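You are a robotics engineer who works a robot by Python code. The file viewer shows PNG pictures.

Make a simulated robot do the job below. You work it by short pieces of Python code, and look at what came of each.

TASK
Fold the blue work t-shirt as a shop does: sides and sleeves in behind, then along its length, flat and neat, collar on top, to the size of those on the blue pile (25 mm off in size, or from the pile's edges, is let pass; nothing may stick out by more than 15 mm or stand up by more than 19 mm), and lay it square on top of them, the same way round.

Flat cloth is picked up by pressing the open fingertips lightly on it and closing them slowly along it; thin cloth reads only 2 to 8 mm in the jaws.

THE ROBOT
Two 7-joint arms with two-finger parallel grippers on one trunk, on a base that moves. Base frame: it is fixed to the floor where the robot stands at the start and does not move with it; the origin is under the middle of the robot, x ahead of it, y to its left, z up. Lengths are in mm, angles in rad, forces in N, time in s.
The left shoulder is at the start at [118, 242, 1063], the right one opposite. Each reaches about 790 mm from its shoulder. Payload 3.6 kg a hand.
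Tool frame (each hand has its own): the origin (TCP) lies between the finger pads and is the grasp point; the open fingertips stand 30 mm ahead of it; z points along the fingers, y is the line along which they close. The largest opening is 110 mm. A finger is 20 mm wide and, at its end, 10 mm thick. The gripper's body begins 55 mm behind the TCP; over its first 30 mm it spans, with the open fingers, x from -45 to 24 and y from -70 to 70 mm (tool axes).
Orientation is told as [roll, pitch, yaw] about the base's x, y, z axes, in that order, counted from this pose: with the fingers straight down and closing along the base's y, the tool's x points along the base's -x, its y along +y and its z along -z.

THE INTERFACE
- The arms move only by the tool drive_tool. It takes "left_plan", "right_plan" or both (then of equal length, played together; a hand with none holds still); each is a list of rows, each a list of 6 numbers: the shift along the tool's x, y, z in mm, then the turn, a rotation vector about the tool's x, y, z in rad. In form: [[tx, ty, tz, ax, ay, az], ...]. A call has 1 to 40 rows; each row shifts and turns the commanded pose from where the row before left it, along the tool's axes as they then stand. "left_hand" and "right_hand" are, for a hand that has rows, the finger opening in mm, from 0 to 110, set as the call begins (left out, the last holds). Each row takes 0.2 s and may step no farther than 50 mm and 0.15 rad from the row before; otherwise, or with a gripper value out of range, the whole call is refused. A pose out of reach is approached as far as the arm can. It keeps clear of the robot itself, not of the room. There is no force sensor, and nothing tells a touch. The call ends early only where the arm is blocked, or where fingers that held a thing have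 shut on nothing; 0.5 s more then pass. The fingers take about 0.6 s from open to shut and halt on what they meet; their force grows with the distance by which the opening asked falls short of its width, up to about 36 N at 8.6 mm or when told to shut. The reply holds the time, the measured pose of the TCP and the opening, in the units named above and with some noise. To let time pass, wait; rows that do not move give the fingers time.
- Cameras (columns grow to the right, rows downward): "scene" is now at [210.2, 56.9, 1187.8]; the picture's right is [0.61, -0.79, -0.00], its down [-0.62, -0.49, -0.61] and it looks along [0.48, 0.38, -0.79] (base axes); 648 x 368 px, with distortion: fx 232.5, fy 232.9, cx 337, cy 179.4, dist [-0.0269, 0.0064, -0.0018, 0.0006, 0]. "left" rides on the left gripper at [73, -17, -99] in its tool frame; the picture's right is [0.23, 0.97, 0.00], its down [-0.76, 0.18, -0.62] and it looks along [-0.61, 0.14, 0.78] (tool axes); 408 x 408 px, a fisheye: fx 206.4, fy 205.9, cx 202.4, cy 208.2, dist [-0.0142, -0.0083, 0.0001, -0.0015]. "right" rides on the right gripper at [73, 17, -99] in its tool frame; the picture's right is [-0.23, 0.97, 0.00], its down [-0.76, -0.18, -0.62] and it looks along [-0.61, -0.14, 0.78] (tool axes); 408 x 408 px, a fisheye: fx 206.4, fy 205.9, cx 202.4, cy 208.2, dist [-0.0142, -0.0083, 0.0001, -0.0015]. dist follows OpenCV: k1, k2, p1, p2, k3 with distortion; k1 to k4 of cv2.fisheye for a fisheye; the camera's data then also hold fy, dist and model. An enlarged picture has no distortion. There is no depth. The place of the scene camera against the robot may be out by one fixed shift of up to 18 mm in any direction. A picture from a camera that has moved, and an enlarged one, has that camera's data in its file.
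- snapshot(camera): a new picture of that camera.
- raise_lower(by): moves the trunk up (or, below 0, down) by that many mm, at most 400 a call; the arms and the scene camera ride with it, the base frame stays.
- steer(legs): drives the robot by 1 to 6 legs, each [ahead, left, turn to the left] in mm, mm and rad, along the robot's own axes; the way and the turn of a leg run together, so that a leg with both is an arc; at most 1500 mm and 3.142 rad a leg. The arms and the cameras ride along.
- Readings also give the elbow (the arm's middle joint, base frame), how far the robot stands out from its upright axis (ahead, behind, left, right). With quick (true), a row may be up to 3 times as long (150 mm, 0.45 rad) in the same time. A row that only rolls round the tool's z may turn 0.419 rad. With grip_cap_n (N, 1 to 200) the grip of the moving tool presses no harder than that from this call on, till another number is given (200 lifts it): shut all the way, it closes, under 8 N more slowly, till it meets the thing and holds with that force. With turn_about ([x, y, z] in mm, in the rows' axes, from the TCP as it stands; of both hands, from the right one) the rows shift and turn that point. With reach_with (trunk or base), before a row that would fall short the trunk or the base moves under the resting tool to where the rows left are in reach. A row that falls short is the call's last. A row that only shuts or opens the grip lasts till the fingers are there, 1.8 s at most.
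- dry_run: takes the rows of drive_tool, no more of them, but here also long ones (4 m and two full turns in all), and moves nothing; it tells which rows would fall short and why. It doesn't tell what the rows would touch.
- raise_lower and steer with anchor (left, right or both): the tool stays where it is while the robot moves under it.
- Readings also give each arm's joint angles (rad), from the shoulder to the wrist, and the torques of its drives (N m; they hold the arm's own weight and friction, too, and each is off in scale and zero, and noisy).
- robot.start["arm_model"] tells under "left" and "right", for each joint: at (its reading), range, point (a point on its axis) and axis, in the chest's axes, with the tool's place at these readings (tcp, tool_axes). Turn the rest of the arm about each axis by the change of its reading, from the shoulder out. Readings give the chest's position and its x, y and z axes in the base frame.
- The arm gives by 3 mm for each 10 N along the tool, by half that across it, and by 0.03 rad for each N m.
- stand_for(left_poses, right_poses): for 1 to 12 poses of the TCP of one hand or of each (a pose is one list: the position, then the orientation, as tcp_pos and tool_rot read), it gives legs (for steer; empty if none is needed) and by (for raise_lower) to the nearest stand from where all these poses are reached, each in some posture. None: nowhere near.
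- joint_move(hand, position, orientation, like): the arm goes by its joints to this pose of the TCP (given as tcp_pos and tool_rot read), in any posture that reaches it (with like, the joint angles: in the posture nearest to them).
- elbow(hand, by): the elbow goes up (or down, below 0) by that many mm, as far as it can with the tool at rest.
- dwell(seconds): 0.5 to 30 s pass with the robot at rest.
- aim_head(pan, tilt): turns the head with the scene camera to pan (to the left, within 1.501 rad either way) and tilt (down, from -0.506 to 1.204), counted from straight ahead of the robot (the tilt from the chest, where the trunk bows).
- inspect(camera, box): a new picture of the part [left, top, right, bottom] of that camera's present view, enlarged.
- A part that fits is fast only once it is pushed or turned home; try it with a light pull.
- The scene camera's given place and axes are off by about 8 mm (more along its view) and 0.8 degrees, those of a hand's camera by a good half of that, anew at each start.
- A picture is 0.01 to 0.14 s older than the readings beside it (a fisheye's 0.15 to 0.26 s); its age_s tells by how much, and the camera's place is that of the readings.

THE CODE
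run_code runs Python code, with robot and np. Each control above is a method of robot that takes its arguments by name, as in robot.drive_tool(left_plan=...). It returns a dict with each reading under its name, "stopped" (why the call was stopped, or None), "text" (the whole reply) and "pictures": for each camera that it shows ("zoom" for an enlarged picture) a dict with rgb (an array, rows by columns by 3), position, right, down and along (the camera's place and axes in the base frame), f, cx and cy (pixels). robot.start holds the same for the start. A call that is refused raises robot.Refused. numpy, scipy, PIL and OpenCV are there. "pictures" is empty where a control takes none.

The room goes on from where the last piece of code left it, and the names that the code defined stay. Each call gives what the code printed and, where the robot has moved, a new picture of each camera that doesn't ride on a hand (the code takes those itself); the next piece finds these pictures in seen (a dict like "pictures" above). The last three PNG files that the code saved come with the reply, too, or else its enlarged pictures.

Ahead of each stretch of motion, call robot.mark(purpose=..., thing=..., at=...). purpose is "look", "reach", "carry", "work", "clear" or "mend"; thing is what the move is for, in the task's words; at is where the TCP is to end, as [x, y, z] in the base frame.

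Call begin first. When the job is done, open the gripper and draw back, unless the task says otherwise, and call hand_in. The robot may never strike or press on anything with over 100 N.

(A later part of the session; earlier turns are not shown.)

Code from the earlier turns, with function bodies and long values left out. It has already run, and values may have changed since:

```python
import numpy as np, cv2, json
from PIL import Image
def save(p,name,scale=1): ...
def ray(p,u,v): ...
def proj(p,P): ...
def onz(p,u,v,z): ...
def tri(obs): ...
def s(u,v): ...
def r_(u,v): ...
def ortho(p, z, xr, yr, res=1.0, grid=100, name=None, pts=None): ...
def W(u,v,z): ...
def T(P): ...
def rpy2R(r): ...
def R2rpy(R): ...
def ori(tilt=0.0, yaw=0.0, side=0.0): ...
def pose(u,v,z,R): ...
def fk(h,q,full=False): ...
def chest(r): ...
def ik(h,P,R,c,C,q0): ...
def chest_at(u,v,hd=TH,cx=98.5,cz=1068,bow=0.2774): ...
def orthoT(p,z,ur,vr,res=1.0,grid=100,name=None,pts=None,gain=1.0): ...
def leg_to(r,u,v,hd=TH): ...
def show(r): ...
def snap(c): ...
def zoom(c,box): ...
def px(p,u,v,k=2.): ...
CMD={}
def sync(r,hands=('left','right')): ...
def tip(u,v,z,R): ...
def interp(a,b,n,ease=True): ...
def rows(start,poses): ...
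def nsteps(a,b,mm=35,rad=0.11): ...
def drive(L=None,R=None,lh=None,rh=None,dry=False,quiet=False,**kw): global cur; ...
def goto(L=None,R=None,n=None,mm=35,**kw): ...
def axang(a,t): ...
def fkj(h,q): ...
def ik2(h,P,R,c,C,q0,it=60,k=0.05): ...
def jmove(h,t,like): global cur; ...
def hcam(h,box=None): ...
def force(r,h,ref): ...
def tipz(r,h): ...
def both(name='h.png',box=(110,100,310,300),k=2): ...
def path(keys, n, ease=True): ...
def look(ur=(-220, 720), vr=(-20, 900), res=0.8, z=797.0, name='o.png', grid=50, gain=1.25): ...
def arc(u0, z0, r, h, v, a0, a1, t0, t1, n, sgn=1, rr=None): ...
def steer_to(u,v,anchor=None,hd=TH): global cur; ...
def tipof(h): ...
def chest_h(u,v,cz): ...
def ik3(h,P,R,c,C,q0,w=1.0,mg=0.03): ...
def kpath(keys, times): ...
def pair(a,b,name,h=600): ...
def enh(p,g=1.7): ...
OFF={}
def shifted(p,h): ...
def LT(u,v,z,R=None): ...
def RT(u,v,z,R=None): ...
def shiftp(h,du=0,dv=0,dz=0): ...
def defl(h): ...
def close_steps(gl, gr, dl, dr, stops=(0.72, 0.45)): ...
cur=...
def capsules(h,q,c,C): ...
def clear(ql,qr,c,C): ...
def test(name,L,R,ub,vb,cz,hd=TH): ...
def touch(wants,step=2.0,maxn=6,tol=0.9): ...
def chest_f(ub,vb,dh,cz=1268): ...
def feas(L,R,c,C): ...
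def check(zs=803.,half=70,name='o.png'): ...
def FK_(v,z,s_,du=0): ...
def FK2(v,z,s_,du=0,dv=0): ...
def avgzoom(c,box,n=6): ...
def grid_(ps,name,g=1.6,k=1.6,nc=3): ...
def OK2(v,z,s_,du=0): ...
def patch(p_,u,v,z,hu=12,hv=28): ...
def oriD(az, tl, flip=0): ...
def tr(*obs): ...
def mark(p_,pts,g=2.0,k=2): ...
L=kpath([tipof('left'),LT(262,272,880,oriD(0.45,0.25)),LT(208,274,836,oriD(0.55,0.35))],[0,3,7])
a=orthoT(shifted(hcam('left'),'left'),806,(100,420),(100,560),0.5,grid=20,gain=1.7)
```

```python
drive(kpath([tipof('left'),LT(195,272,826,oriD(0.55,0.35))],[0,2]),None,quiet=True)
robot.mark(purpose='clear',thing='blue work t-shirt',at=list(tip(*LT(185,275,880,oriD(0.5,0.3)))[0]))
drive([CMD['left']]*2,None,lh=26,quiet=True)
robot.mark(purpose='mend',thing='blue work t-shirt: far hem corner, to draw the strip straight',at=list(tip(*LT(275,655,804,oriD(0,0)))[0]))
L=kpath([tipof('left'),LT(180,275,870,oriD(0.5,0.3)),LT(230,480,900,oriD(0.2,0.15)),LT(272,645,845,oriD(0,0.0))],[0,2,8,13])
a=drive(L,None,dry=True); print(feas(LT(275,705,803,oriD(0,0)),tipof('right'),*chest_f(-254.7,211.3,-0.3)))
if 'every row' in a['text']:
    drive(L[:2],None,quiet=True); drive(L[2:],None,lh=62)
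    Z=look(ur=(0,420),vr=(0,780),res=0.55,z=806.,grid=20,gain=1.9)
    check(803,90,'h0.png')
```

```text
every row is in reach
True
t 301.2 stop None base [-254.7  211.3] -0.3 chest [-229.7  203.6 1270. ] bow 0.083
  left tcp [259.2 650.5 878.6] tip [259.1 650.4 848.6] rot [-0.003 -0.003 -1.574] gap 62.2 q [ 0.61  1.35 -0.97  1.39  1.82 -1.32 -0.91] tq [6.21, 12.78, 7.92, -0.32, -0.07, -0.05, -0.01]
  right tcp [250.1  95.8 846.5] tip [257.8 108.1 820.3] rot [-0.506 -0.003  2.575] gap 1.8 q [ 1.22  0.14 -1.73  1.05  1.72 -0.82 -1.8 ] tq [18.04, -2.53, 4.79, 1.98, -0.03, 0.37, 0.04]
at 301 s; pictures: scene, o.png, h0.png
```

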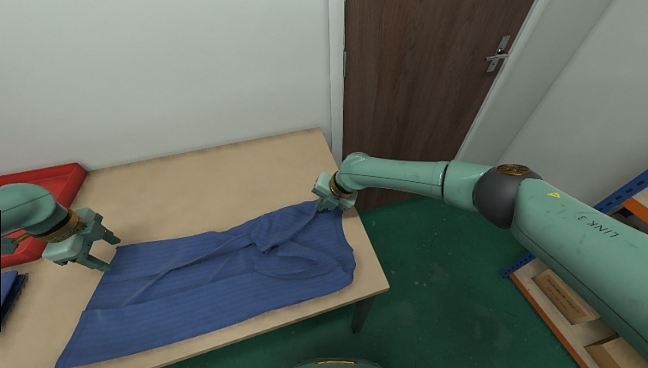

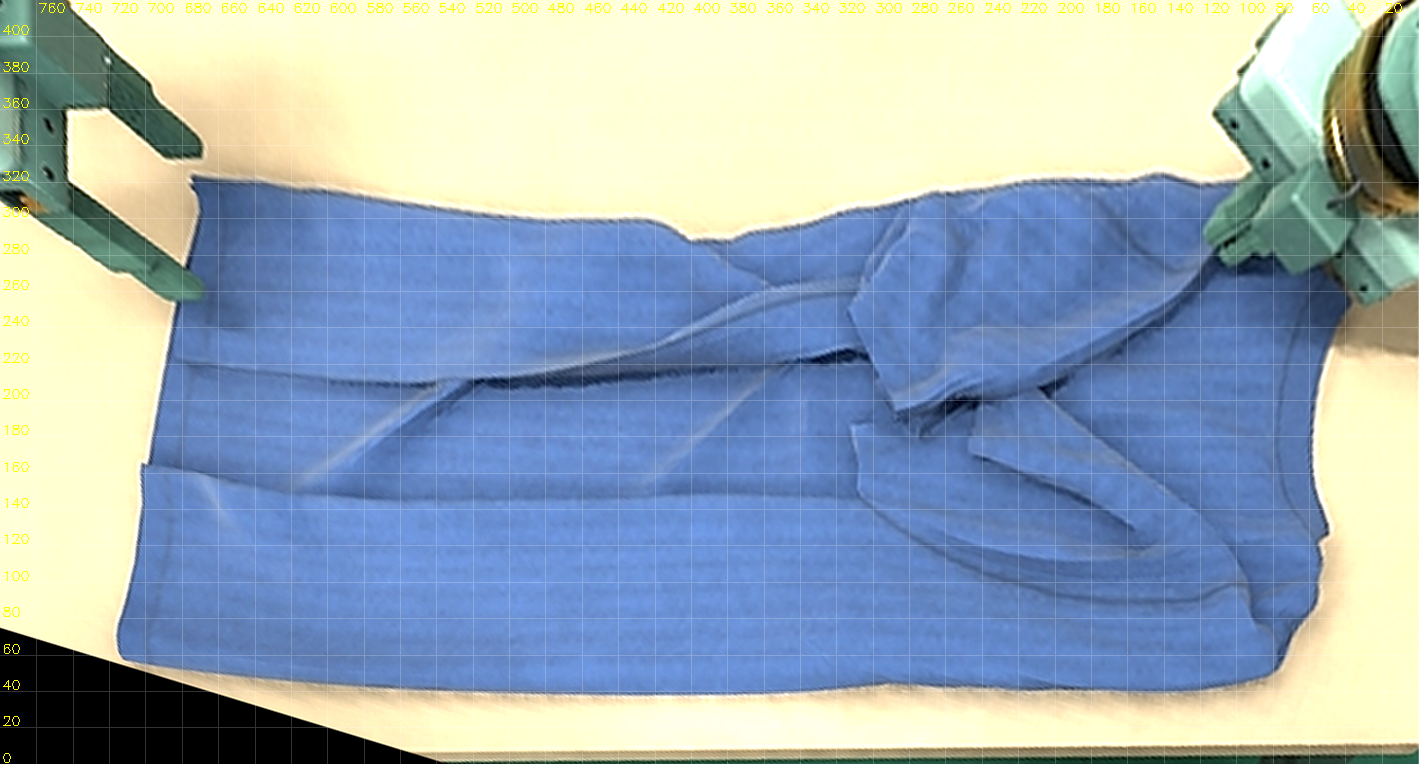

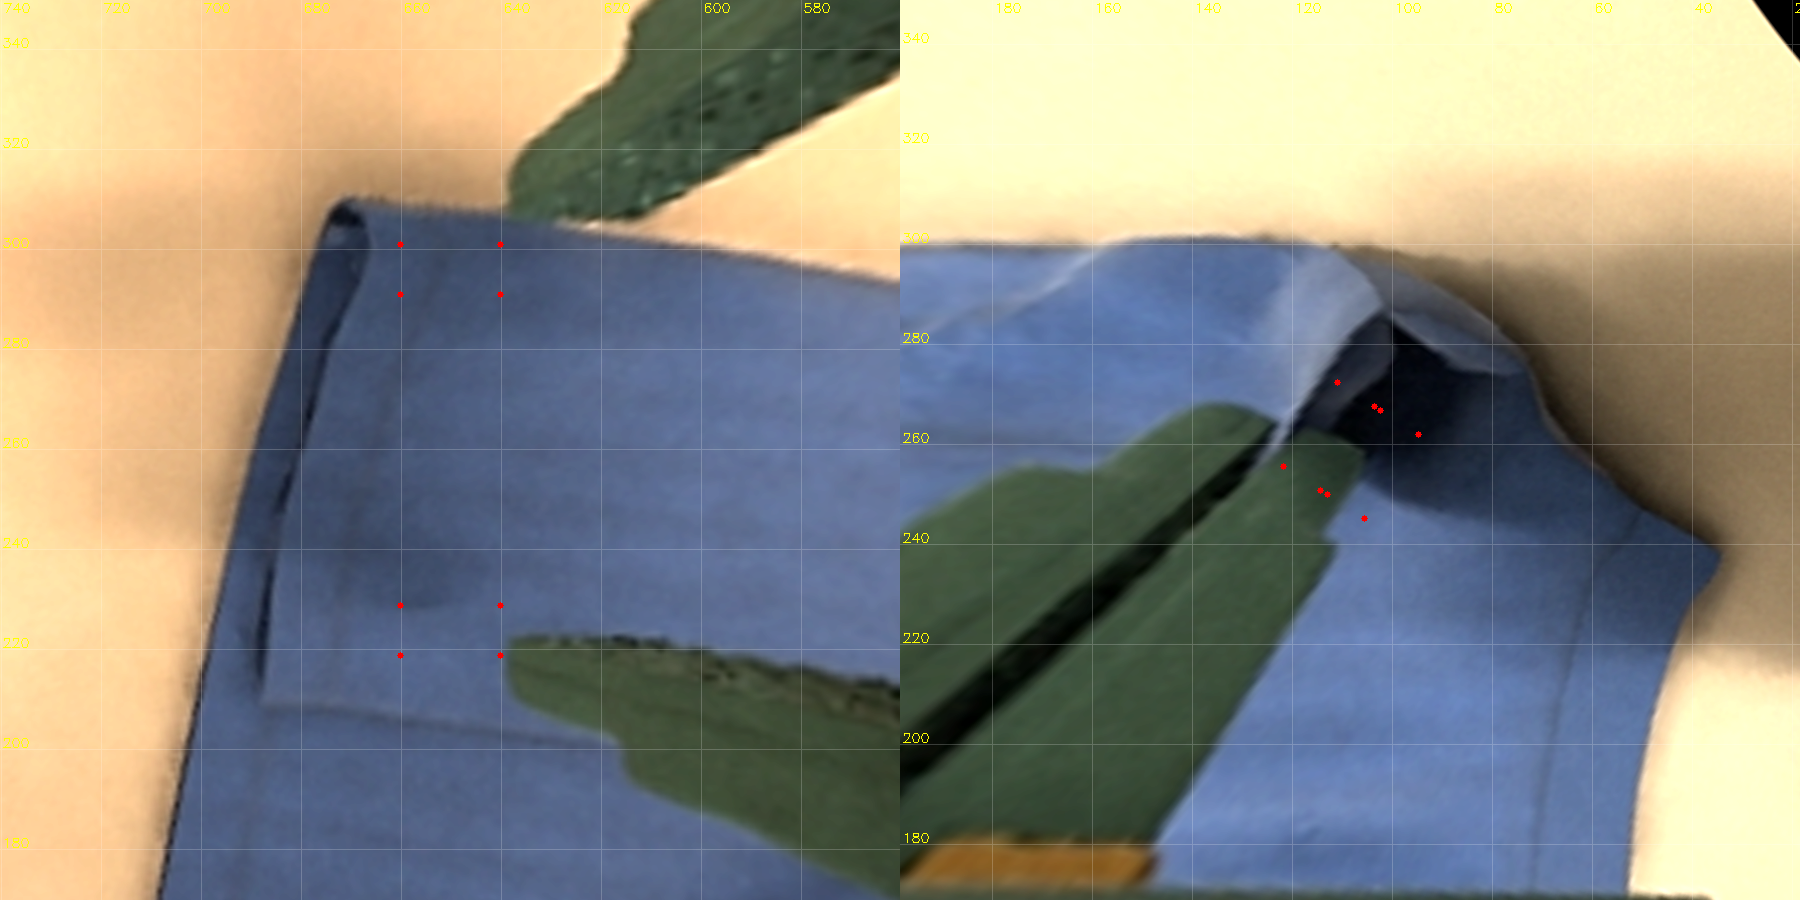

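```python
R0_=oriD(-0.15,0); R1_=oriD(0.03,0)
drive(kpath([tipof('left'),LT(270,648,815,R0_),LT(270,648,801.3,R0_)],[0,2,4]),None,quiet=True); print(defl('left'))
if defl('left')<1.4: drive([shiftp('left',dz=-1.2)],None,quiet=True); print(defl('left'))
z_=tipof('left')[2]-OFF['left'][2]
robot.mark(purpose='mend',thing='blue work t-shirt: slide the far hem corner back',at=list(tip(*LT(275,684,z_,R1_))[0]))
drive(kpath([tipof('left'),LT(275,684,z_,R1_)],[0,4]),None); print(defl('left'))
Z=look(ur=(0,420),vr=(0,780),res=0.55,z=806.,grid=20,gain=1.9)
```

```text
1.1999999999999318
2.0
t 304.9 stop None base [-254.7  211.3] -0.3 chest [-229.7  203.4 1270. ] bow 0.083
  left tcp [262.8 688.7 835. ] tip [262.9 688.7 805. ] rot [ 0.004  0.    -1.54 ] gap 62.2 q [ 0.57  1.26 -0.96  1.14  1.83 -1.23 -1.1 ] tq [5.53, 13.61, 6.38, -1.07, -0.16, -0.12, -0.05]
  right tcp [250.1  95.7 846.4] tip [257.8 108.  820.2] rot [-0.506 -0.003  2.575] gap 1.8 q [ 1.22  0.14 -1.73  1.05  1.72 -0.82 -1.8 ] tq [18.72, -1.99, 4.66, 1.93, 0.0, 0.35, 0.05]
2.3999999999999773
at 305 s; pictures: scene, o.png
```

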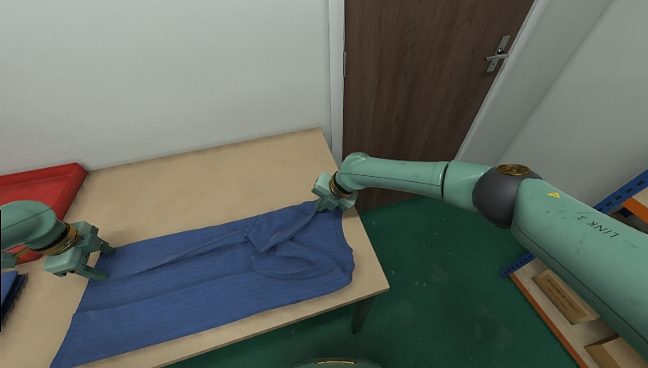

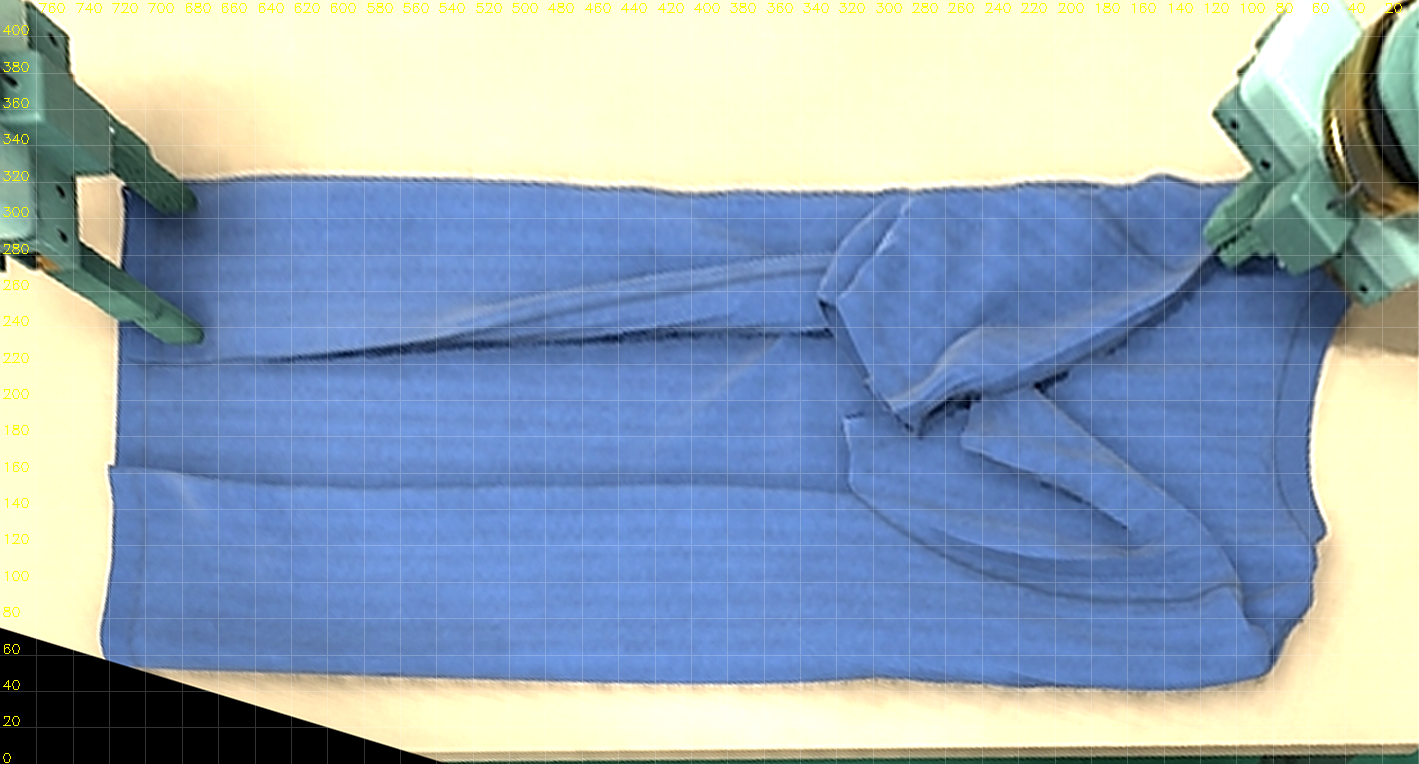

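```python
Zk=avgzoom('scene',[232,200,322,262],4)
robot.mark(purpose='mend',thing='blue work t-shirt: far cuff corner',at=list(tip(*LT(175,290,870,oriD(0.5,0.3)))[0]))
L=kpath([tipof('left'),LT(274,682,830,oriD(0.03,0)),LT(225,480,890,oriD(0.2,0.1)),LT(180,295,875,oriD(0.45,0.25))],[0,2,8,14])
drive(L,None,lh=34)
Lk=avgzoom('left',[130,100,290,260],4); Lk_=shifted(Lk,'left')
pair(mark(Zk,[],2.3,2),mark(Lk_,[],2.3,2),'s3.png',744)
```

```text
t 308.3 stop None base [-254.7  211.3] -0.3 chest [-229.4  203.7 1270.1] bow 0.084
  left tcp [161.  295.9 906.5] tip [167.7 299.2 877.5] rot [ 2.530e-01  1.000e-03 -1.122e+00] gap 34.2 q [ 0.83  0.75 -1.24  2.1   1.44 -2.13  1.12] tq [7.43, 2.42, 7.09, 3.27, -0.23, -0.17, -0.01]
  right tcp [250.3  95.9 846.4] tip [258.  108.2 820.2] rot [-0.506 -0.003  2.575] gap 1.8 q [ 1.22  0.14 -1.73  1.05  1.72 -0.82 -1.8 ] tq [18.08, -1.8, 4.76, 1.99, 0.01, 0.34, 0.06]
at 308 s; pictures: scene
```

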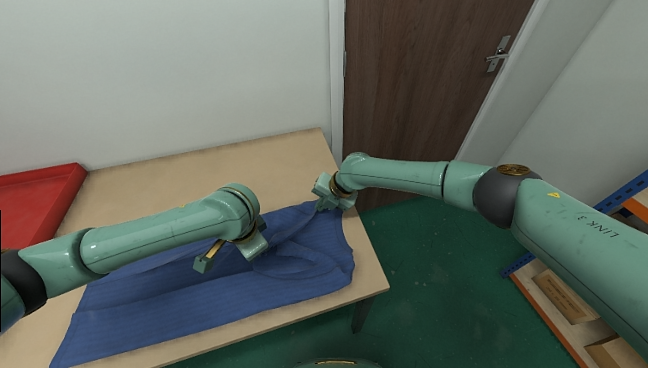

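```python
Image.fromarray(mark(Zk,[],2.3,2)).save('s3.png'); Image.fromarray(mark(Lk_,[],2.3,2)).save('h0.png')
```

```text
at 308 s; pictures: s3.png, h0.png
```

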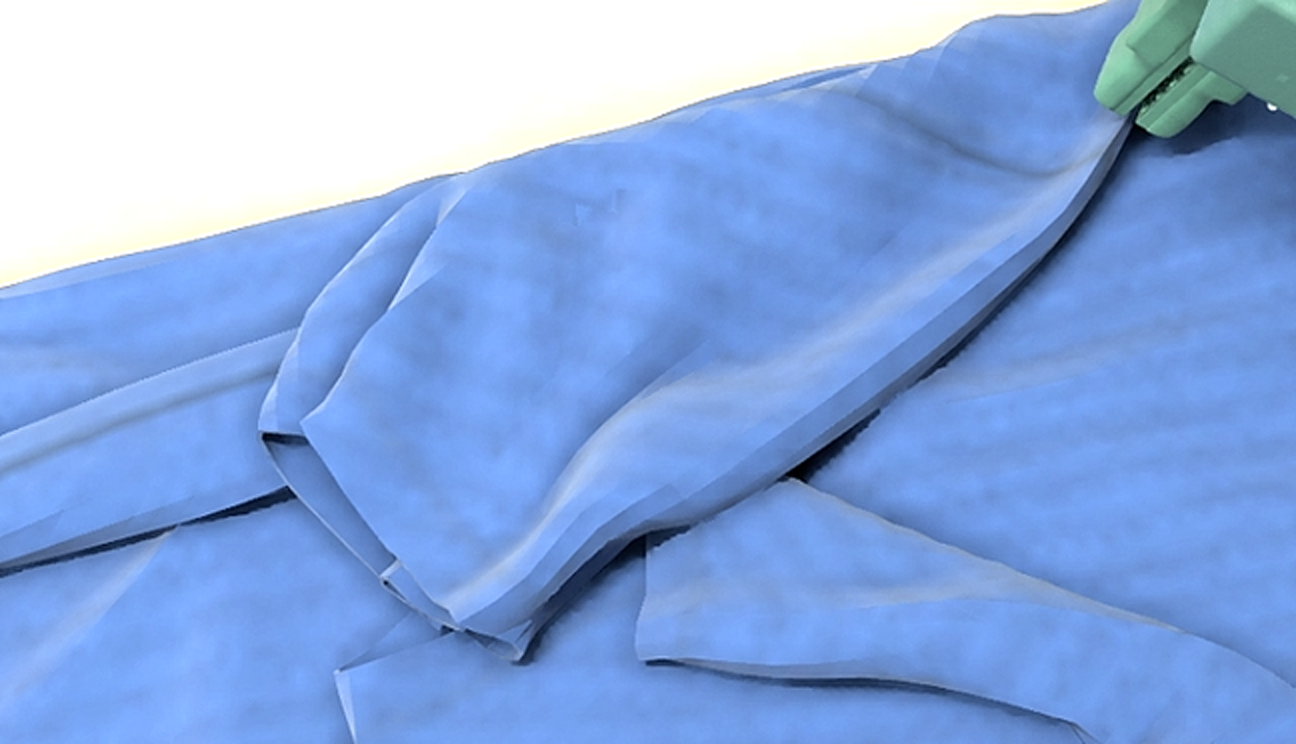

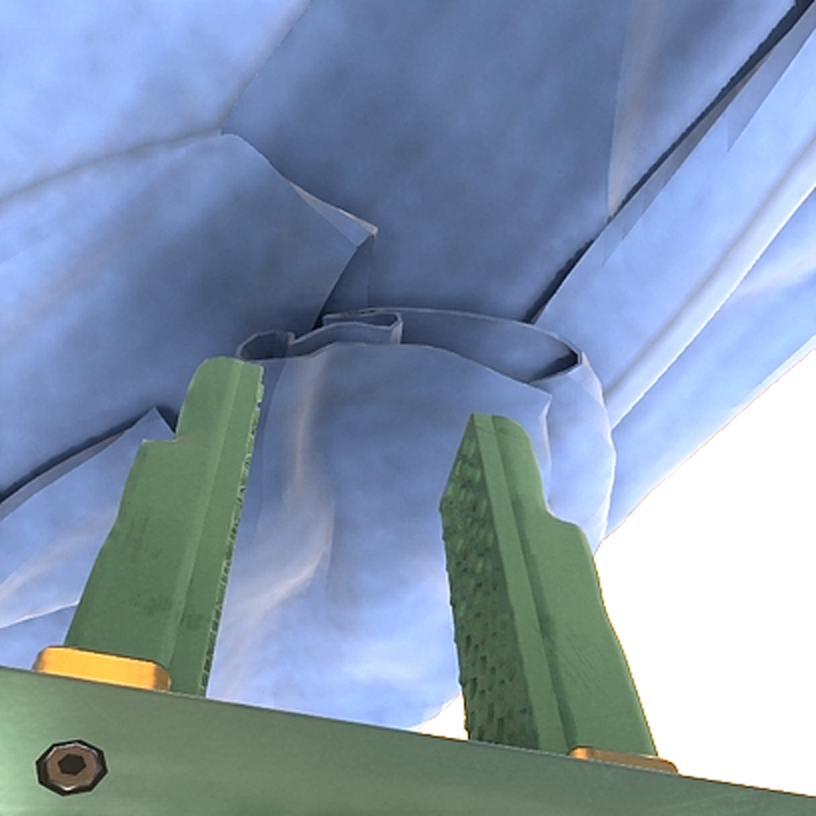

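```python
for nm,s_,l_ in (('C1',(520,660),(240,357)),('kink',(533,622),(270,362)),('ridge',(450,612),(328,344)),('front corner',(303,420),(550,394)),('C2',(261,431),(582,352)),('back pleat',(385,580),(402,316)),('near C2',(337,672),(376,232))):
    print(nm,tr((Zk,s_[0]/2,s_[1]/2),(Lk_,l_[0]/2,l_[1]/2)))
for nm,s_ in (('edge 20',(570,597)),('edge 45',(640,540)),('edge 90',(790,472)),('ridge 20',(520,555)),('ridge 50',(590,440))):
    print(nm,[T(onz(Zk,s_[0]/2,s_[1]/2,z)).round(0) for z in (812,825)])
```

```text
C1 (array([179., 275., 812.]), np.float64(1.7))
kink (array([191., 273., 801.]), np.float64(0.7))
ridge (array([194., 289., 814.]), np.float64(1.6))
front corner (array([237., 312., 835.]), np.float64(0.4))
C2 (array([241., 323., 829.]), np.float64(0.3))
back pleat (array([207., 303., 810.]), np.float64(1.0))
near C2 (array([189., 314., 809.]), np.float64(1.4))
edge 20 [array([189., 263., 812.]), array([182., 261., 825.])]
edge 45 [array([198., 246., 812.]), array([191., 244., 825.])]
edge 90 [array([204., 211., 812.]), array([197., 210., 825.])]
ridge 20 [array([202., 272., 812.]), array([195., 270., 825.])]
ridge 50 [array([226., 254., 812.]), array([219., 252., 825.])]
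at 308 s; pictures: none, as the robot has not moved
```

```python
az=0.55; Rq=oriD(az,0.15); d=np.array([np.cos(az),np.sin(az)])
c=np.array([186,261])+19*d
drive(kpath([tipof('left'),LT(c[0]-4,c[1]-2,835,Rq),LT(c[0],c[1],813,Rq)],[0,3,6]),None,lh=40,quiet=True); print(defl('left'))
a=mark(hcam('left',[145,115,265,235]),[],2.4,2)
if defl('left')<0.8:
    for g_,s_ in ((28,6),(15,6.5)):
        drive([shiftp('left',du=-s_*d[0],dv=-s_*d[1],dz=-0.9)],None,lh=g_,quiet=True); print(defl('left'))
b=mark(hcam('left',[145,115,265,235]),[],2.4,2); pair(a,b,'h0.png',750)
```

```text
0.03686766191879087
0.23686766191872266
0.43686766191865445
at 312 s; pictures: scene, h0.png
```

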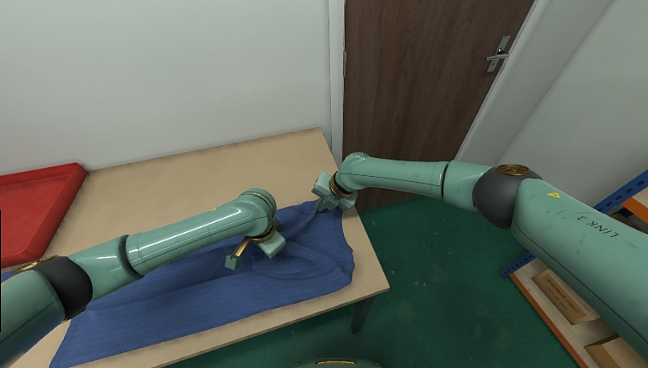

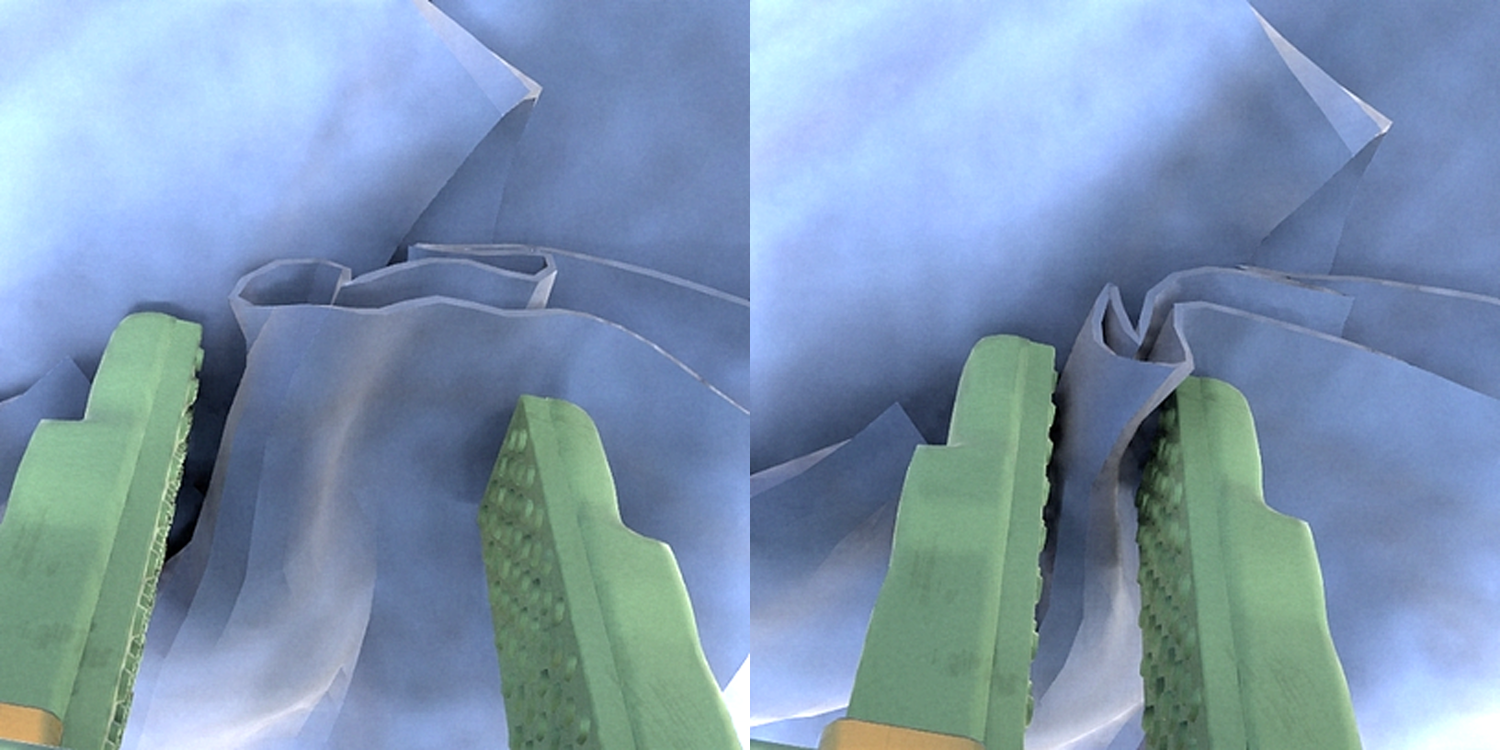

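```python
drive([shiftp('left',du=-5*d[0],dv=-5*d[1])]*2,None,lh=0,quiet=True); print(cur['left_finger_gap'], tipof('left')[:3])
if 1.2<cur['left_finger_gap']<4.4:
    robot.mark(purpose='mend',thing='blue work t-shirt: lay the far sleeve flat across the back',at=list(tip(*LT(137,217,822,oriD(0.95,0.5)))[0]))
    L=kpath([tipof('left'),LT(176,252,845,oriD(0.65,0.3)),LT(148,229,838,oriD(0.88,0.45))],[0,3,6])
    drive(L,None)
    pair(enh(hcam('left'),1.6),enh(hcam('right'),1.5),'h1.png',750)
    Z=look(ur=(0,420),vr=(0,780),res=0.55,z=806.,grid=20,gain=1.9)
```

```text
3.8 (np.float64(175.1), np.float64(267.0), np.float64(813.7))
t 314.1 stop None base [-254.7  211.3] -0.3 chest [-229.4  203.6 1270.1] bow 0.084
  left tcp [127.5 223.3 867.5] tip [135.8 233.4 840.5] rot [ 0.45   0.002 -0.694] gap 3.5 q [ 0.88  0.37 -1.46  1.82  1.6  -2.54  1.98] tq [7.82, -2.19, 7.01, 3.47, -0.1, -0.24, -0.03]
  right tcp [250.2  95.8 846.4] tip [258.  108.1 820.2] rot [-0.506 -0.003  2.575] gap 1.8 q [ 1.22  0.14 -1.73  1.05  1.72 -0.82 -1.8 ] tq [18.29, -1.67, 4.72, 2.13, -0.04, 0.32, 0.05]
at 314 s; pictures: scene, h1.png, o.png
```

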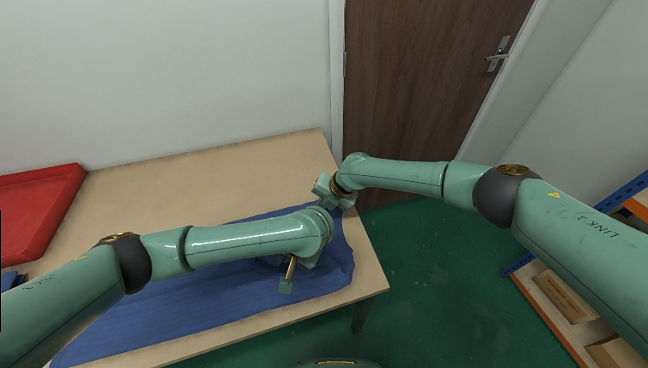

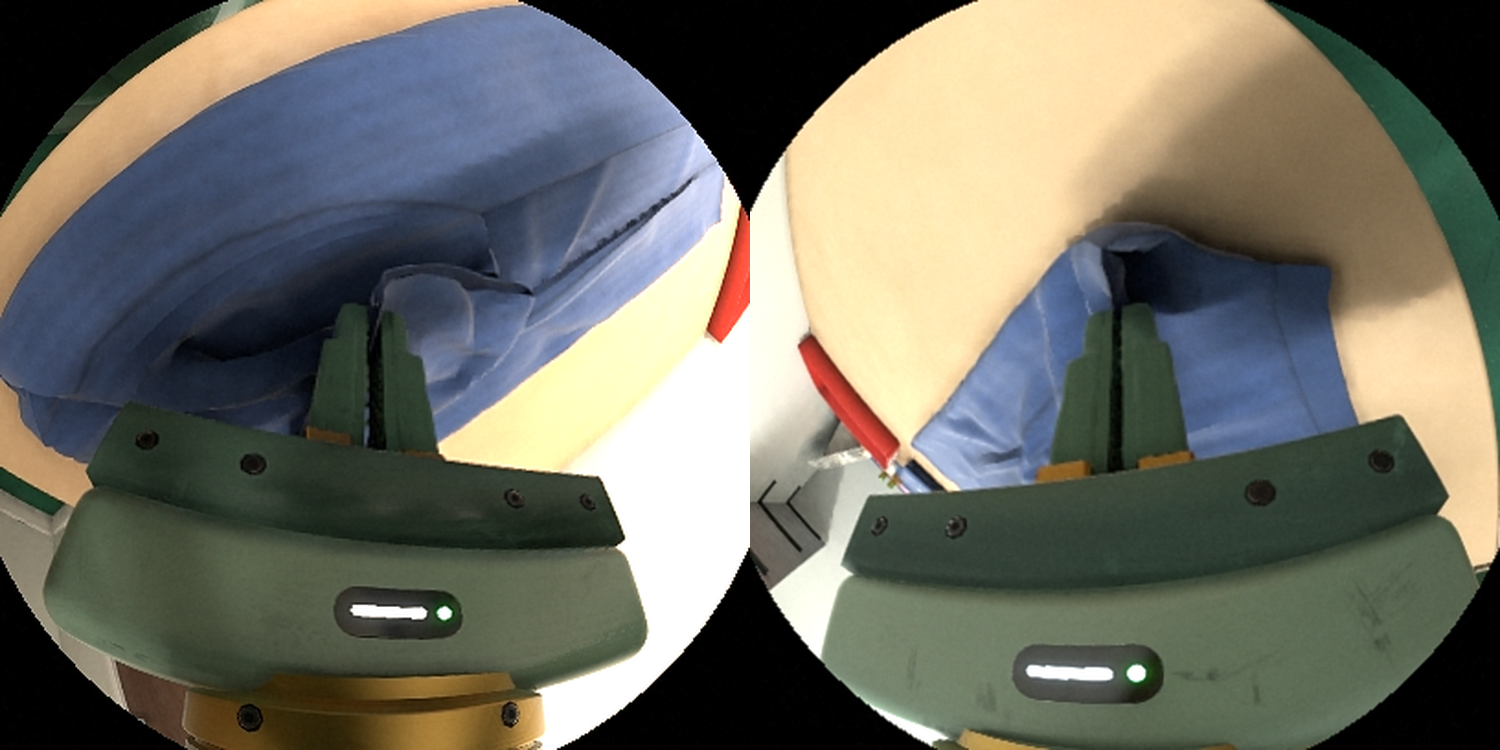

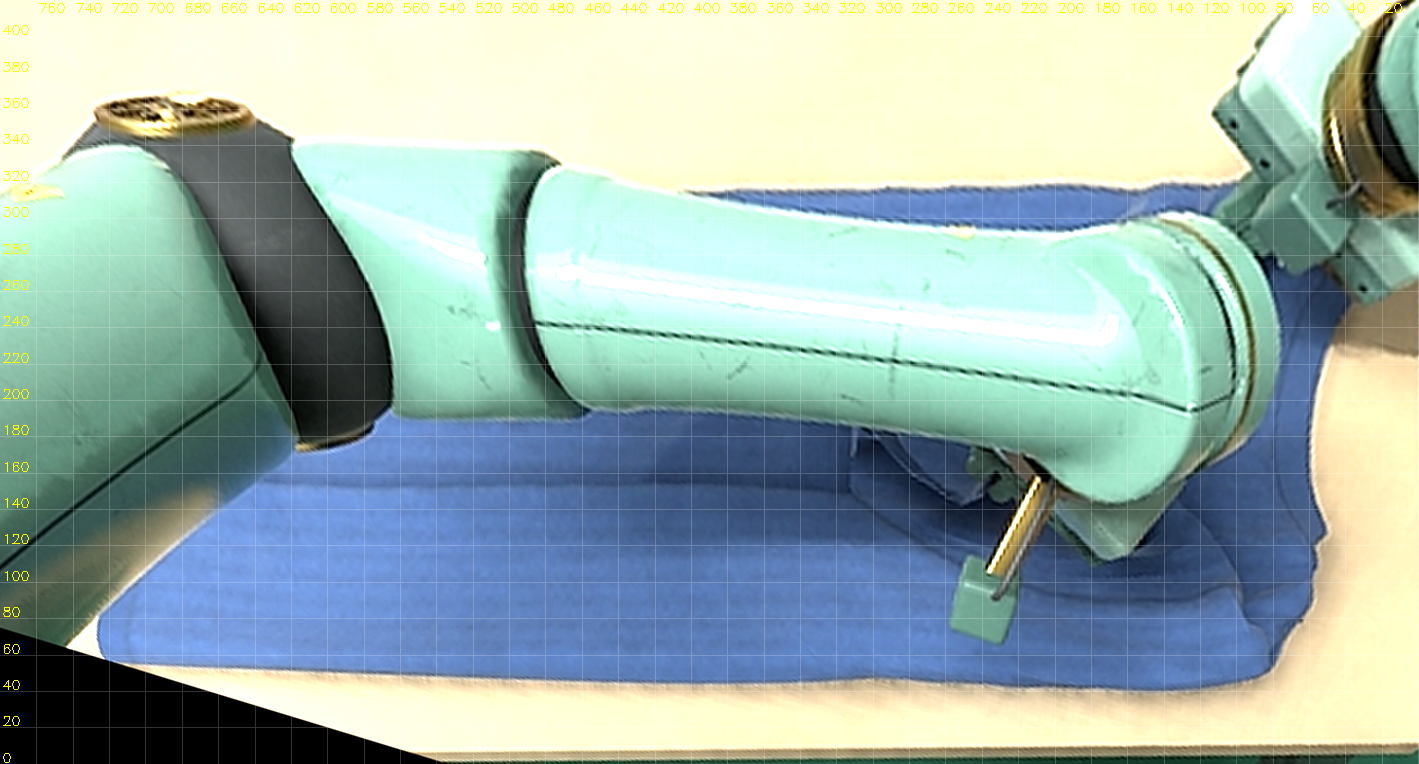

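```python
def flapview():
    p_=shifted(avgzoom('left',[190,60,400,270],2),'left'); return p_
p0=flapview()
drive(kpath([tipof('left'),LT(130,212,830,oriD(0.95,0.5))],[0,3]),None)
p1=flapview()
pair(mark(p0,[(222,315,808),(222,500,808),(180,335,808)],2.0),mark(p1,[(222,315,808),(222,500,808),(180,335,808)],2.0),'h0.png',780)
Z=look(ur=(100,360),vr=(60,600),res=0.55,z=806.,grid=20,gain=1.9)
```

```text
t 315.4 stop None base [-254.7  211.3] -0.3 chest [-228.8  203.3 1269.3] bow 0.084
  left tcp [109.1 204.9 859.4] tip [117.4 216.6 833. ] rot [ 0.498  0.    -0.621] gap 3.5 q [ 0.99  0.27 -1.63  1.75  1.69 -2.5   2.17] tq [8.24, -2.93, 7.13, 2.81, -0.03, -0.18, 0.0]
  right tcp [250.3  95.8 846.2] tip [258.1 108.1 820. ] rot [-0.506 -0.003  2.575] gap 1.8 q [ 1.22  0.14 -1.73  1.05  1.72 -0.82 -1.79] tq [18.74, -1.78, 4.75, 2.07, 0.06, 0.26, 0.02]
at 316 s; pictures: scene, h0.png, o.png
```

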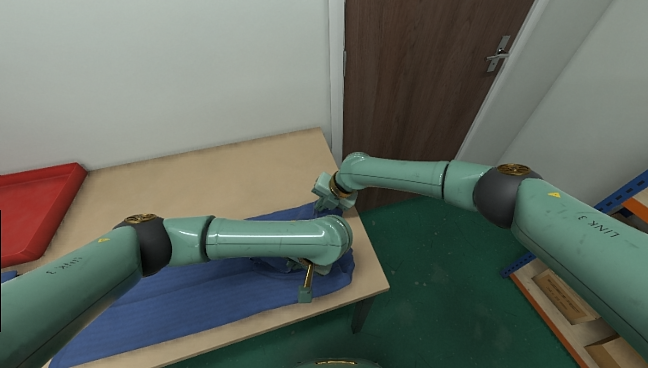

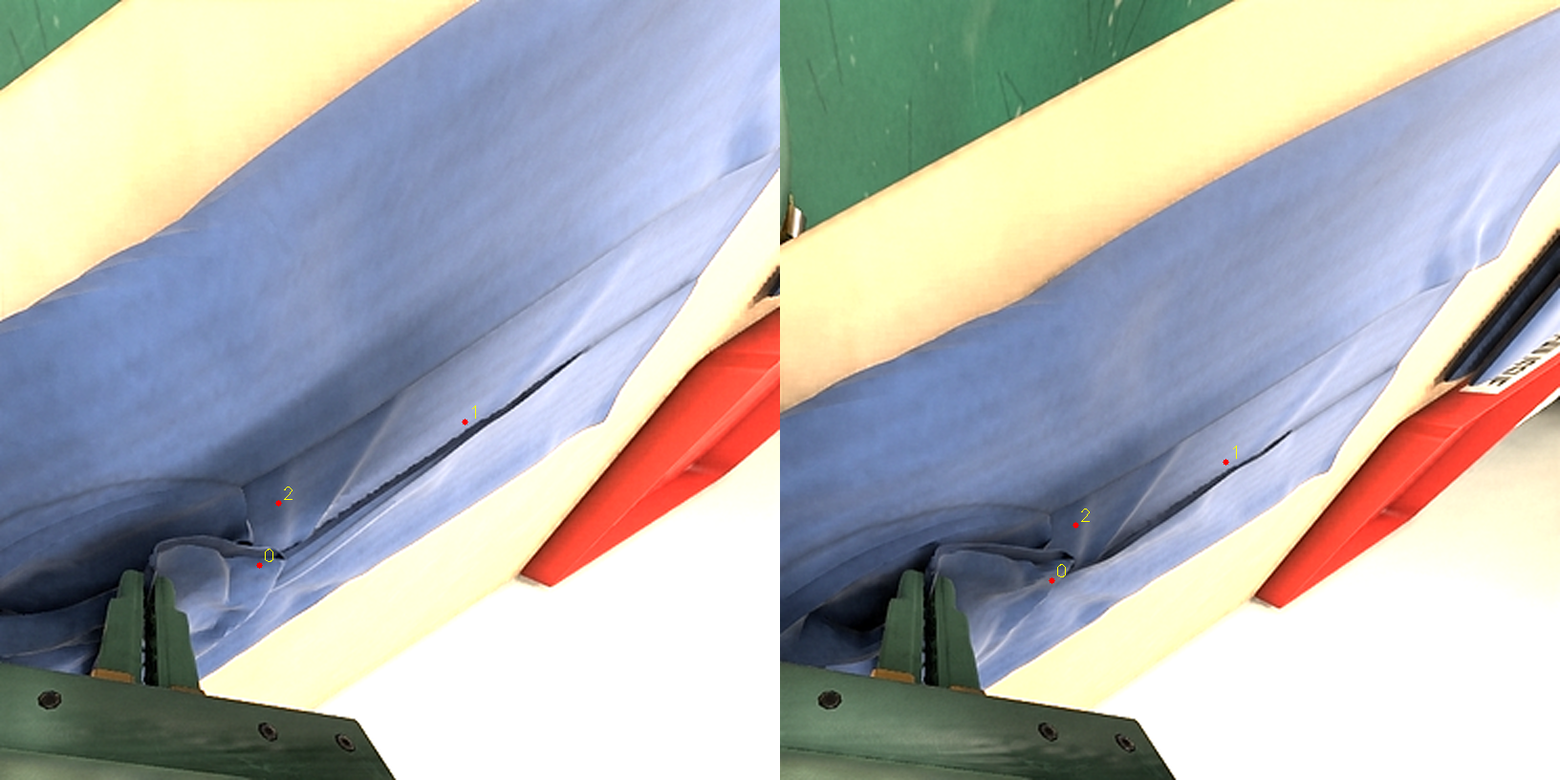

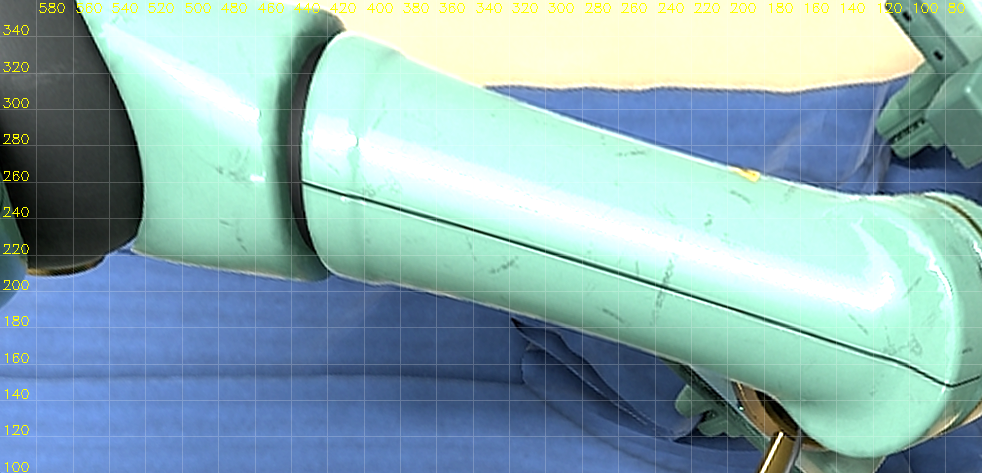

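```python
drive(kpath([tipof('left'),LT(128,208,820,oriD(0.95,0.6))],[0,2]),kpath([tipof('right'),RT(282,106,814,oriD(1.0,0.55,1))],[0,2]),quiet=True)
robot.mark(purpose='clear',thing='blue work t-shirt',at=list(tip(*LT(110,330,900,oriD(0.8,0.2)))[0]))
drive([CMD['left']]*2,[CMD['right']]*2,lh=18,rh=16,quiet=True)
L=kpath([tipof('left'),LT(112,186,828,oriD(0.95,0.55)),LT(100,230,885,oriD(0.95,0.35)),LT(100,430,900,oriD(1.2,0.1))],[0,2,5,11])
R=kpath([tipof('right'),RT(270,86,822,oriD(1.0,0.5,1)),RT(275,70,870,oriD(0.8,0.35,1)),RT(290,60,900,oriD(0.2,0.1,1))],[0,2,5,11])
a=drive(L,R,dry=True)
if 'every row' in a['text']:
    drive(L,R)
    Z=look(ur=(0,380),vr=(0,560),res=0.45,z=806.,grid=20,gain=1.9)
    pair(enh(hcam('left'),1.6),enh(hcam('right'),1.5),'h1.png',750)
```

```text
every row is in reach
t 321.7 stop None base [-254.7  211.3] -0.3 chest [-228.9  203.4 1269.1] bow 0.084
  left tcp [ 86.6 433.1 933.2] tip [ 87.6 435.9 903.3] rot [ 0.1    0.002 -0.37 ] gap 17.6 q [ 0.78  1.32 -1.27  2.44  1.51 -1.77  1.62] tq [4.37, 7.21, 6.24, 2.72, 0.0, -0.02, 0.01]
  right tcp [264.5  55.5 928.2] tip [267.4  56.1 898.4] rot [-0.101 -0.002  1.774] gap 15.8 q [ 1.53  0.01 -1.92  1.01  1.97 -1.32 -0.68] tq [19.91, -0.04, 4.58, -0.06, -0.14, 0.08, 0.06]
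at 322 s; pictures: scene, o.png, h1.png
```

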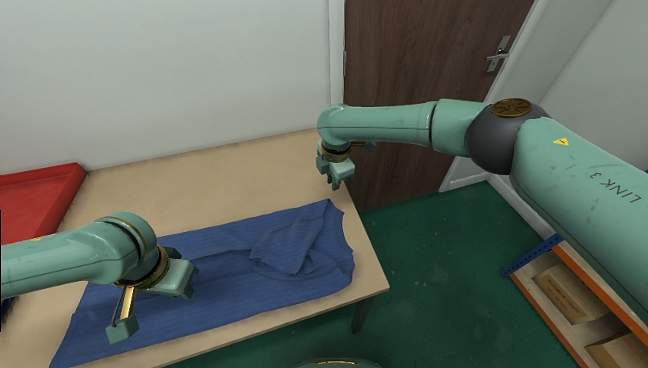

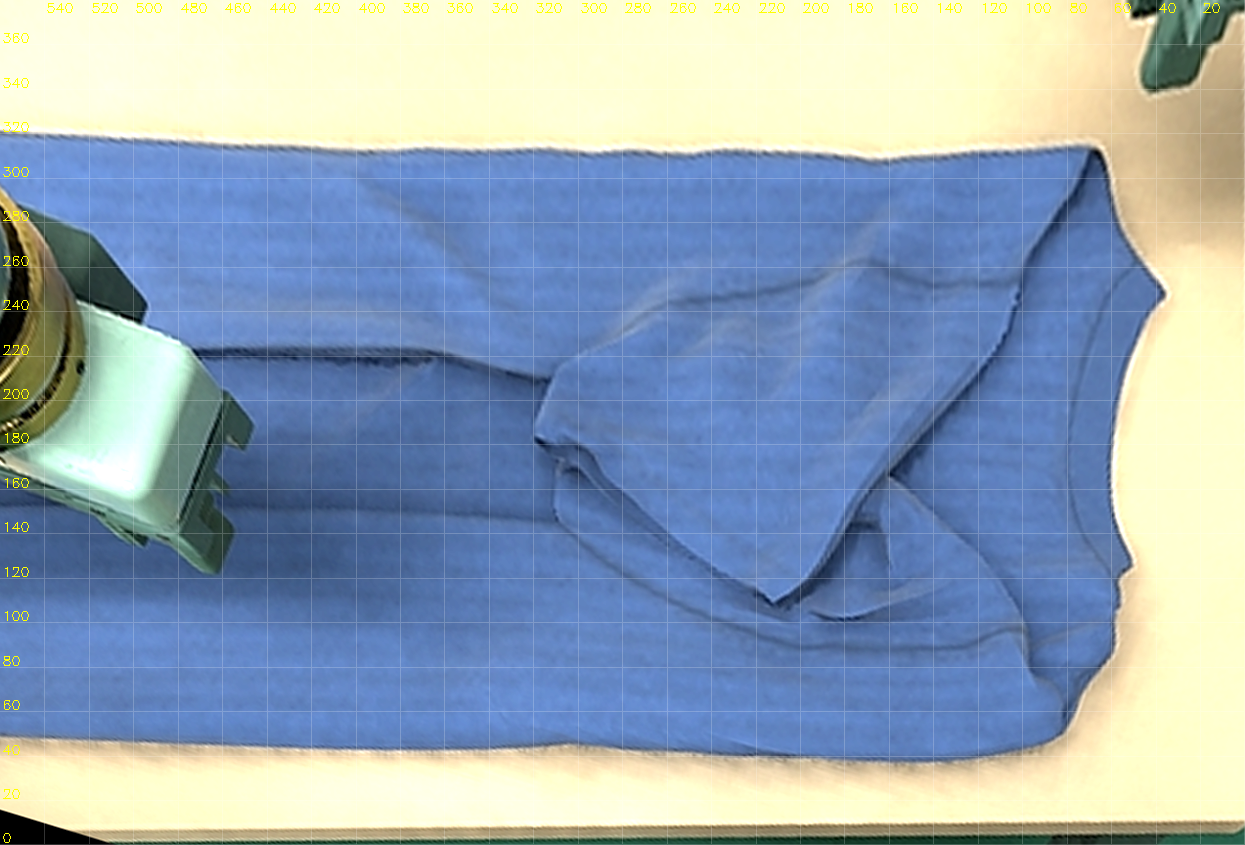

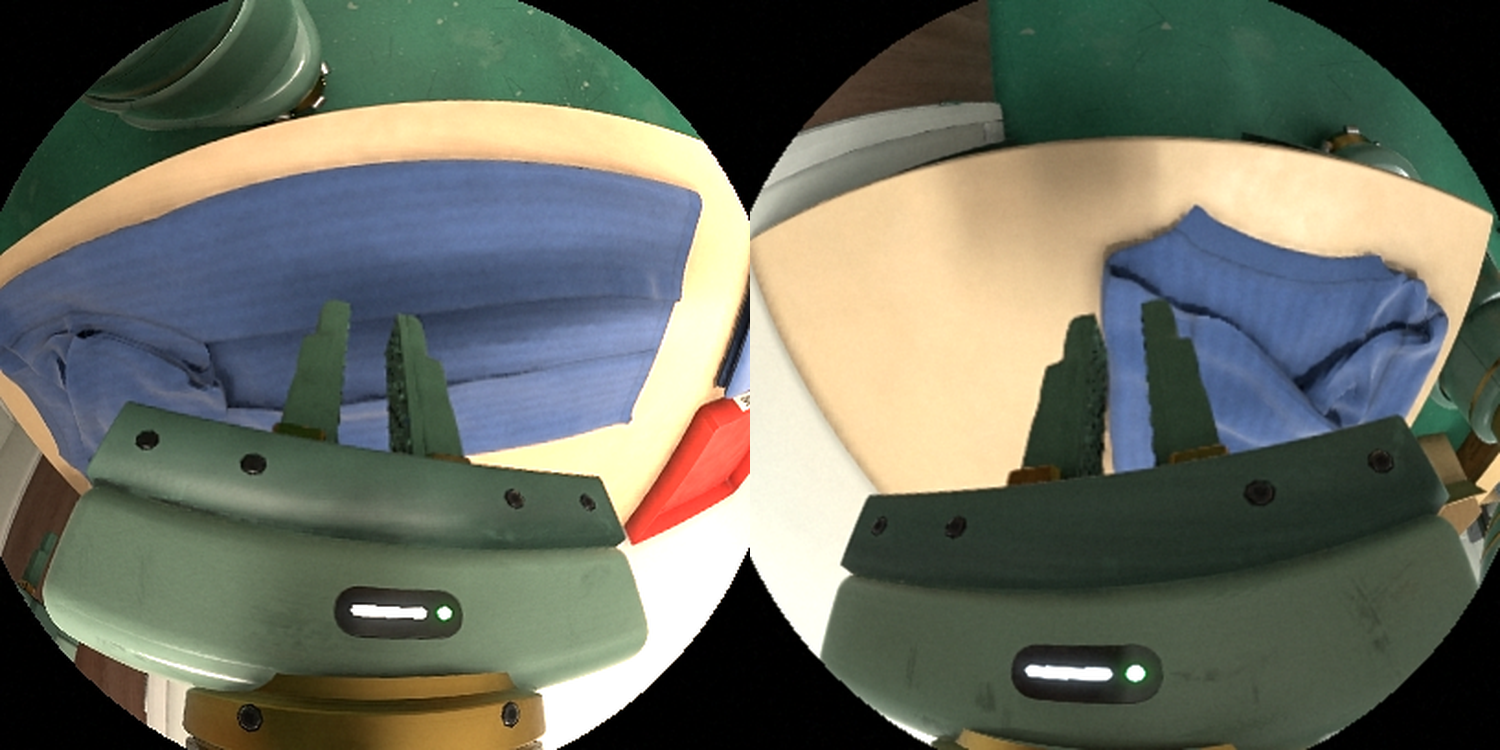

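```python
Zk=avgzoom('scene',[240,215,365,290],4); Image.fromarray(mark(Zk,[],2.3,2)).save('s3.png')
Lk=avgzoom('left',[0,130,140,270],4); Lk_=shifted(Lk,'left'); Rk=avgzoom('right',[260,110,400,250],4); Rk_=shifted(Rk,'right')
pair(mark(Lk_,[],2.4,2),mark(Rk_,[],2.4,2),'h0.png',780)
```

```text
at 322 s; pictures: s3.png, h0.png
```

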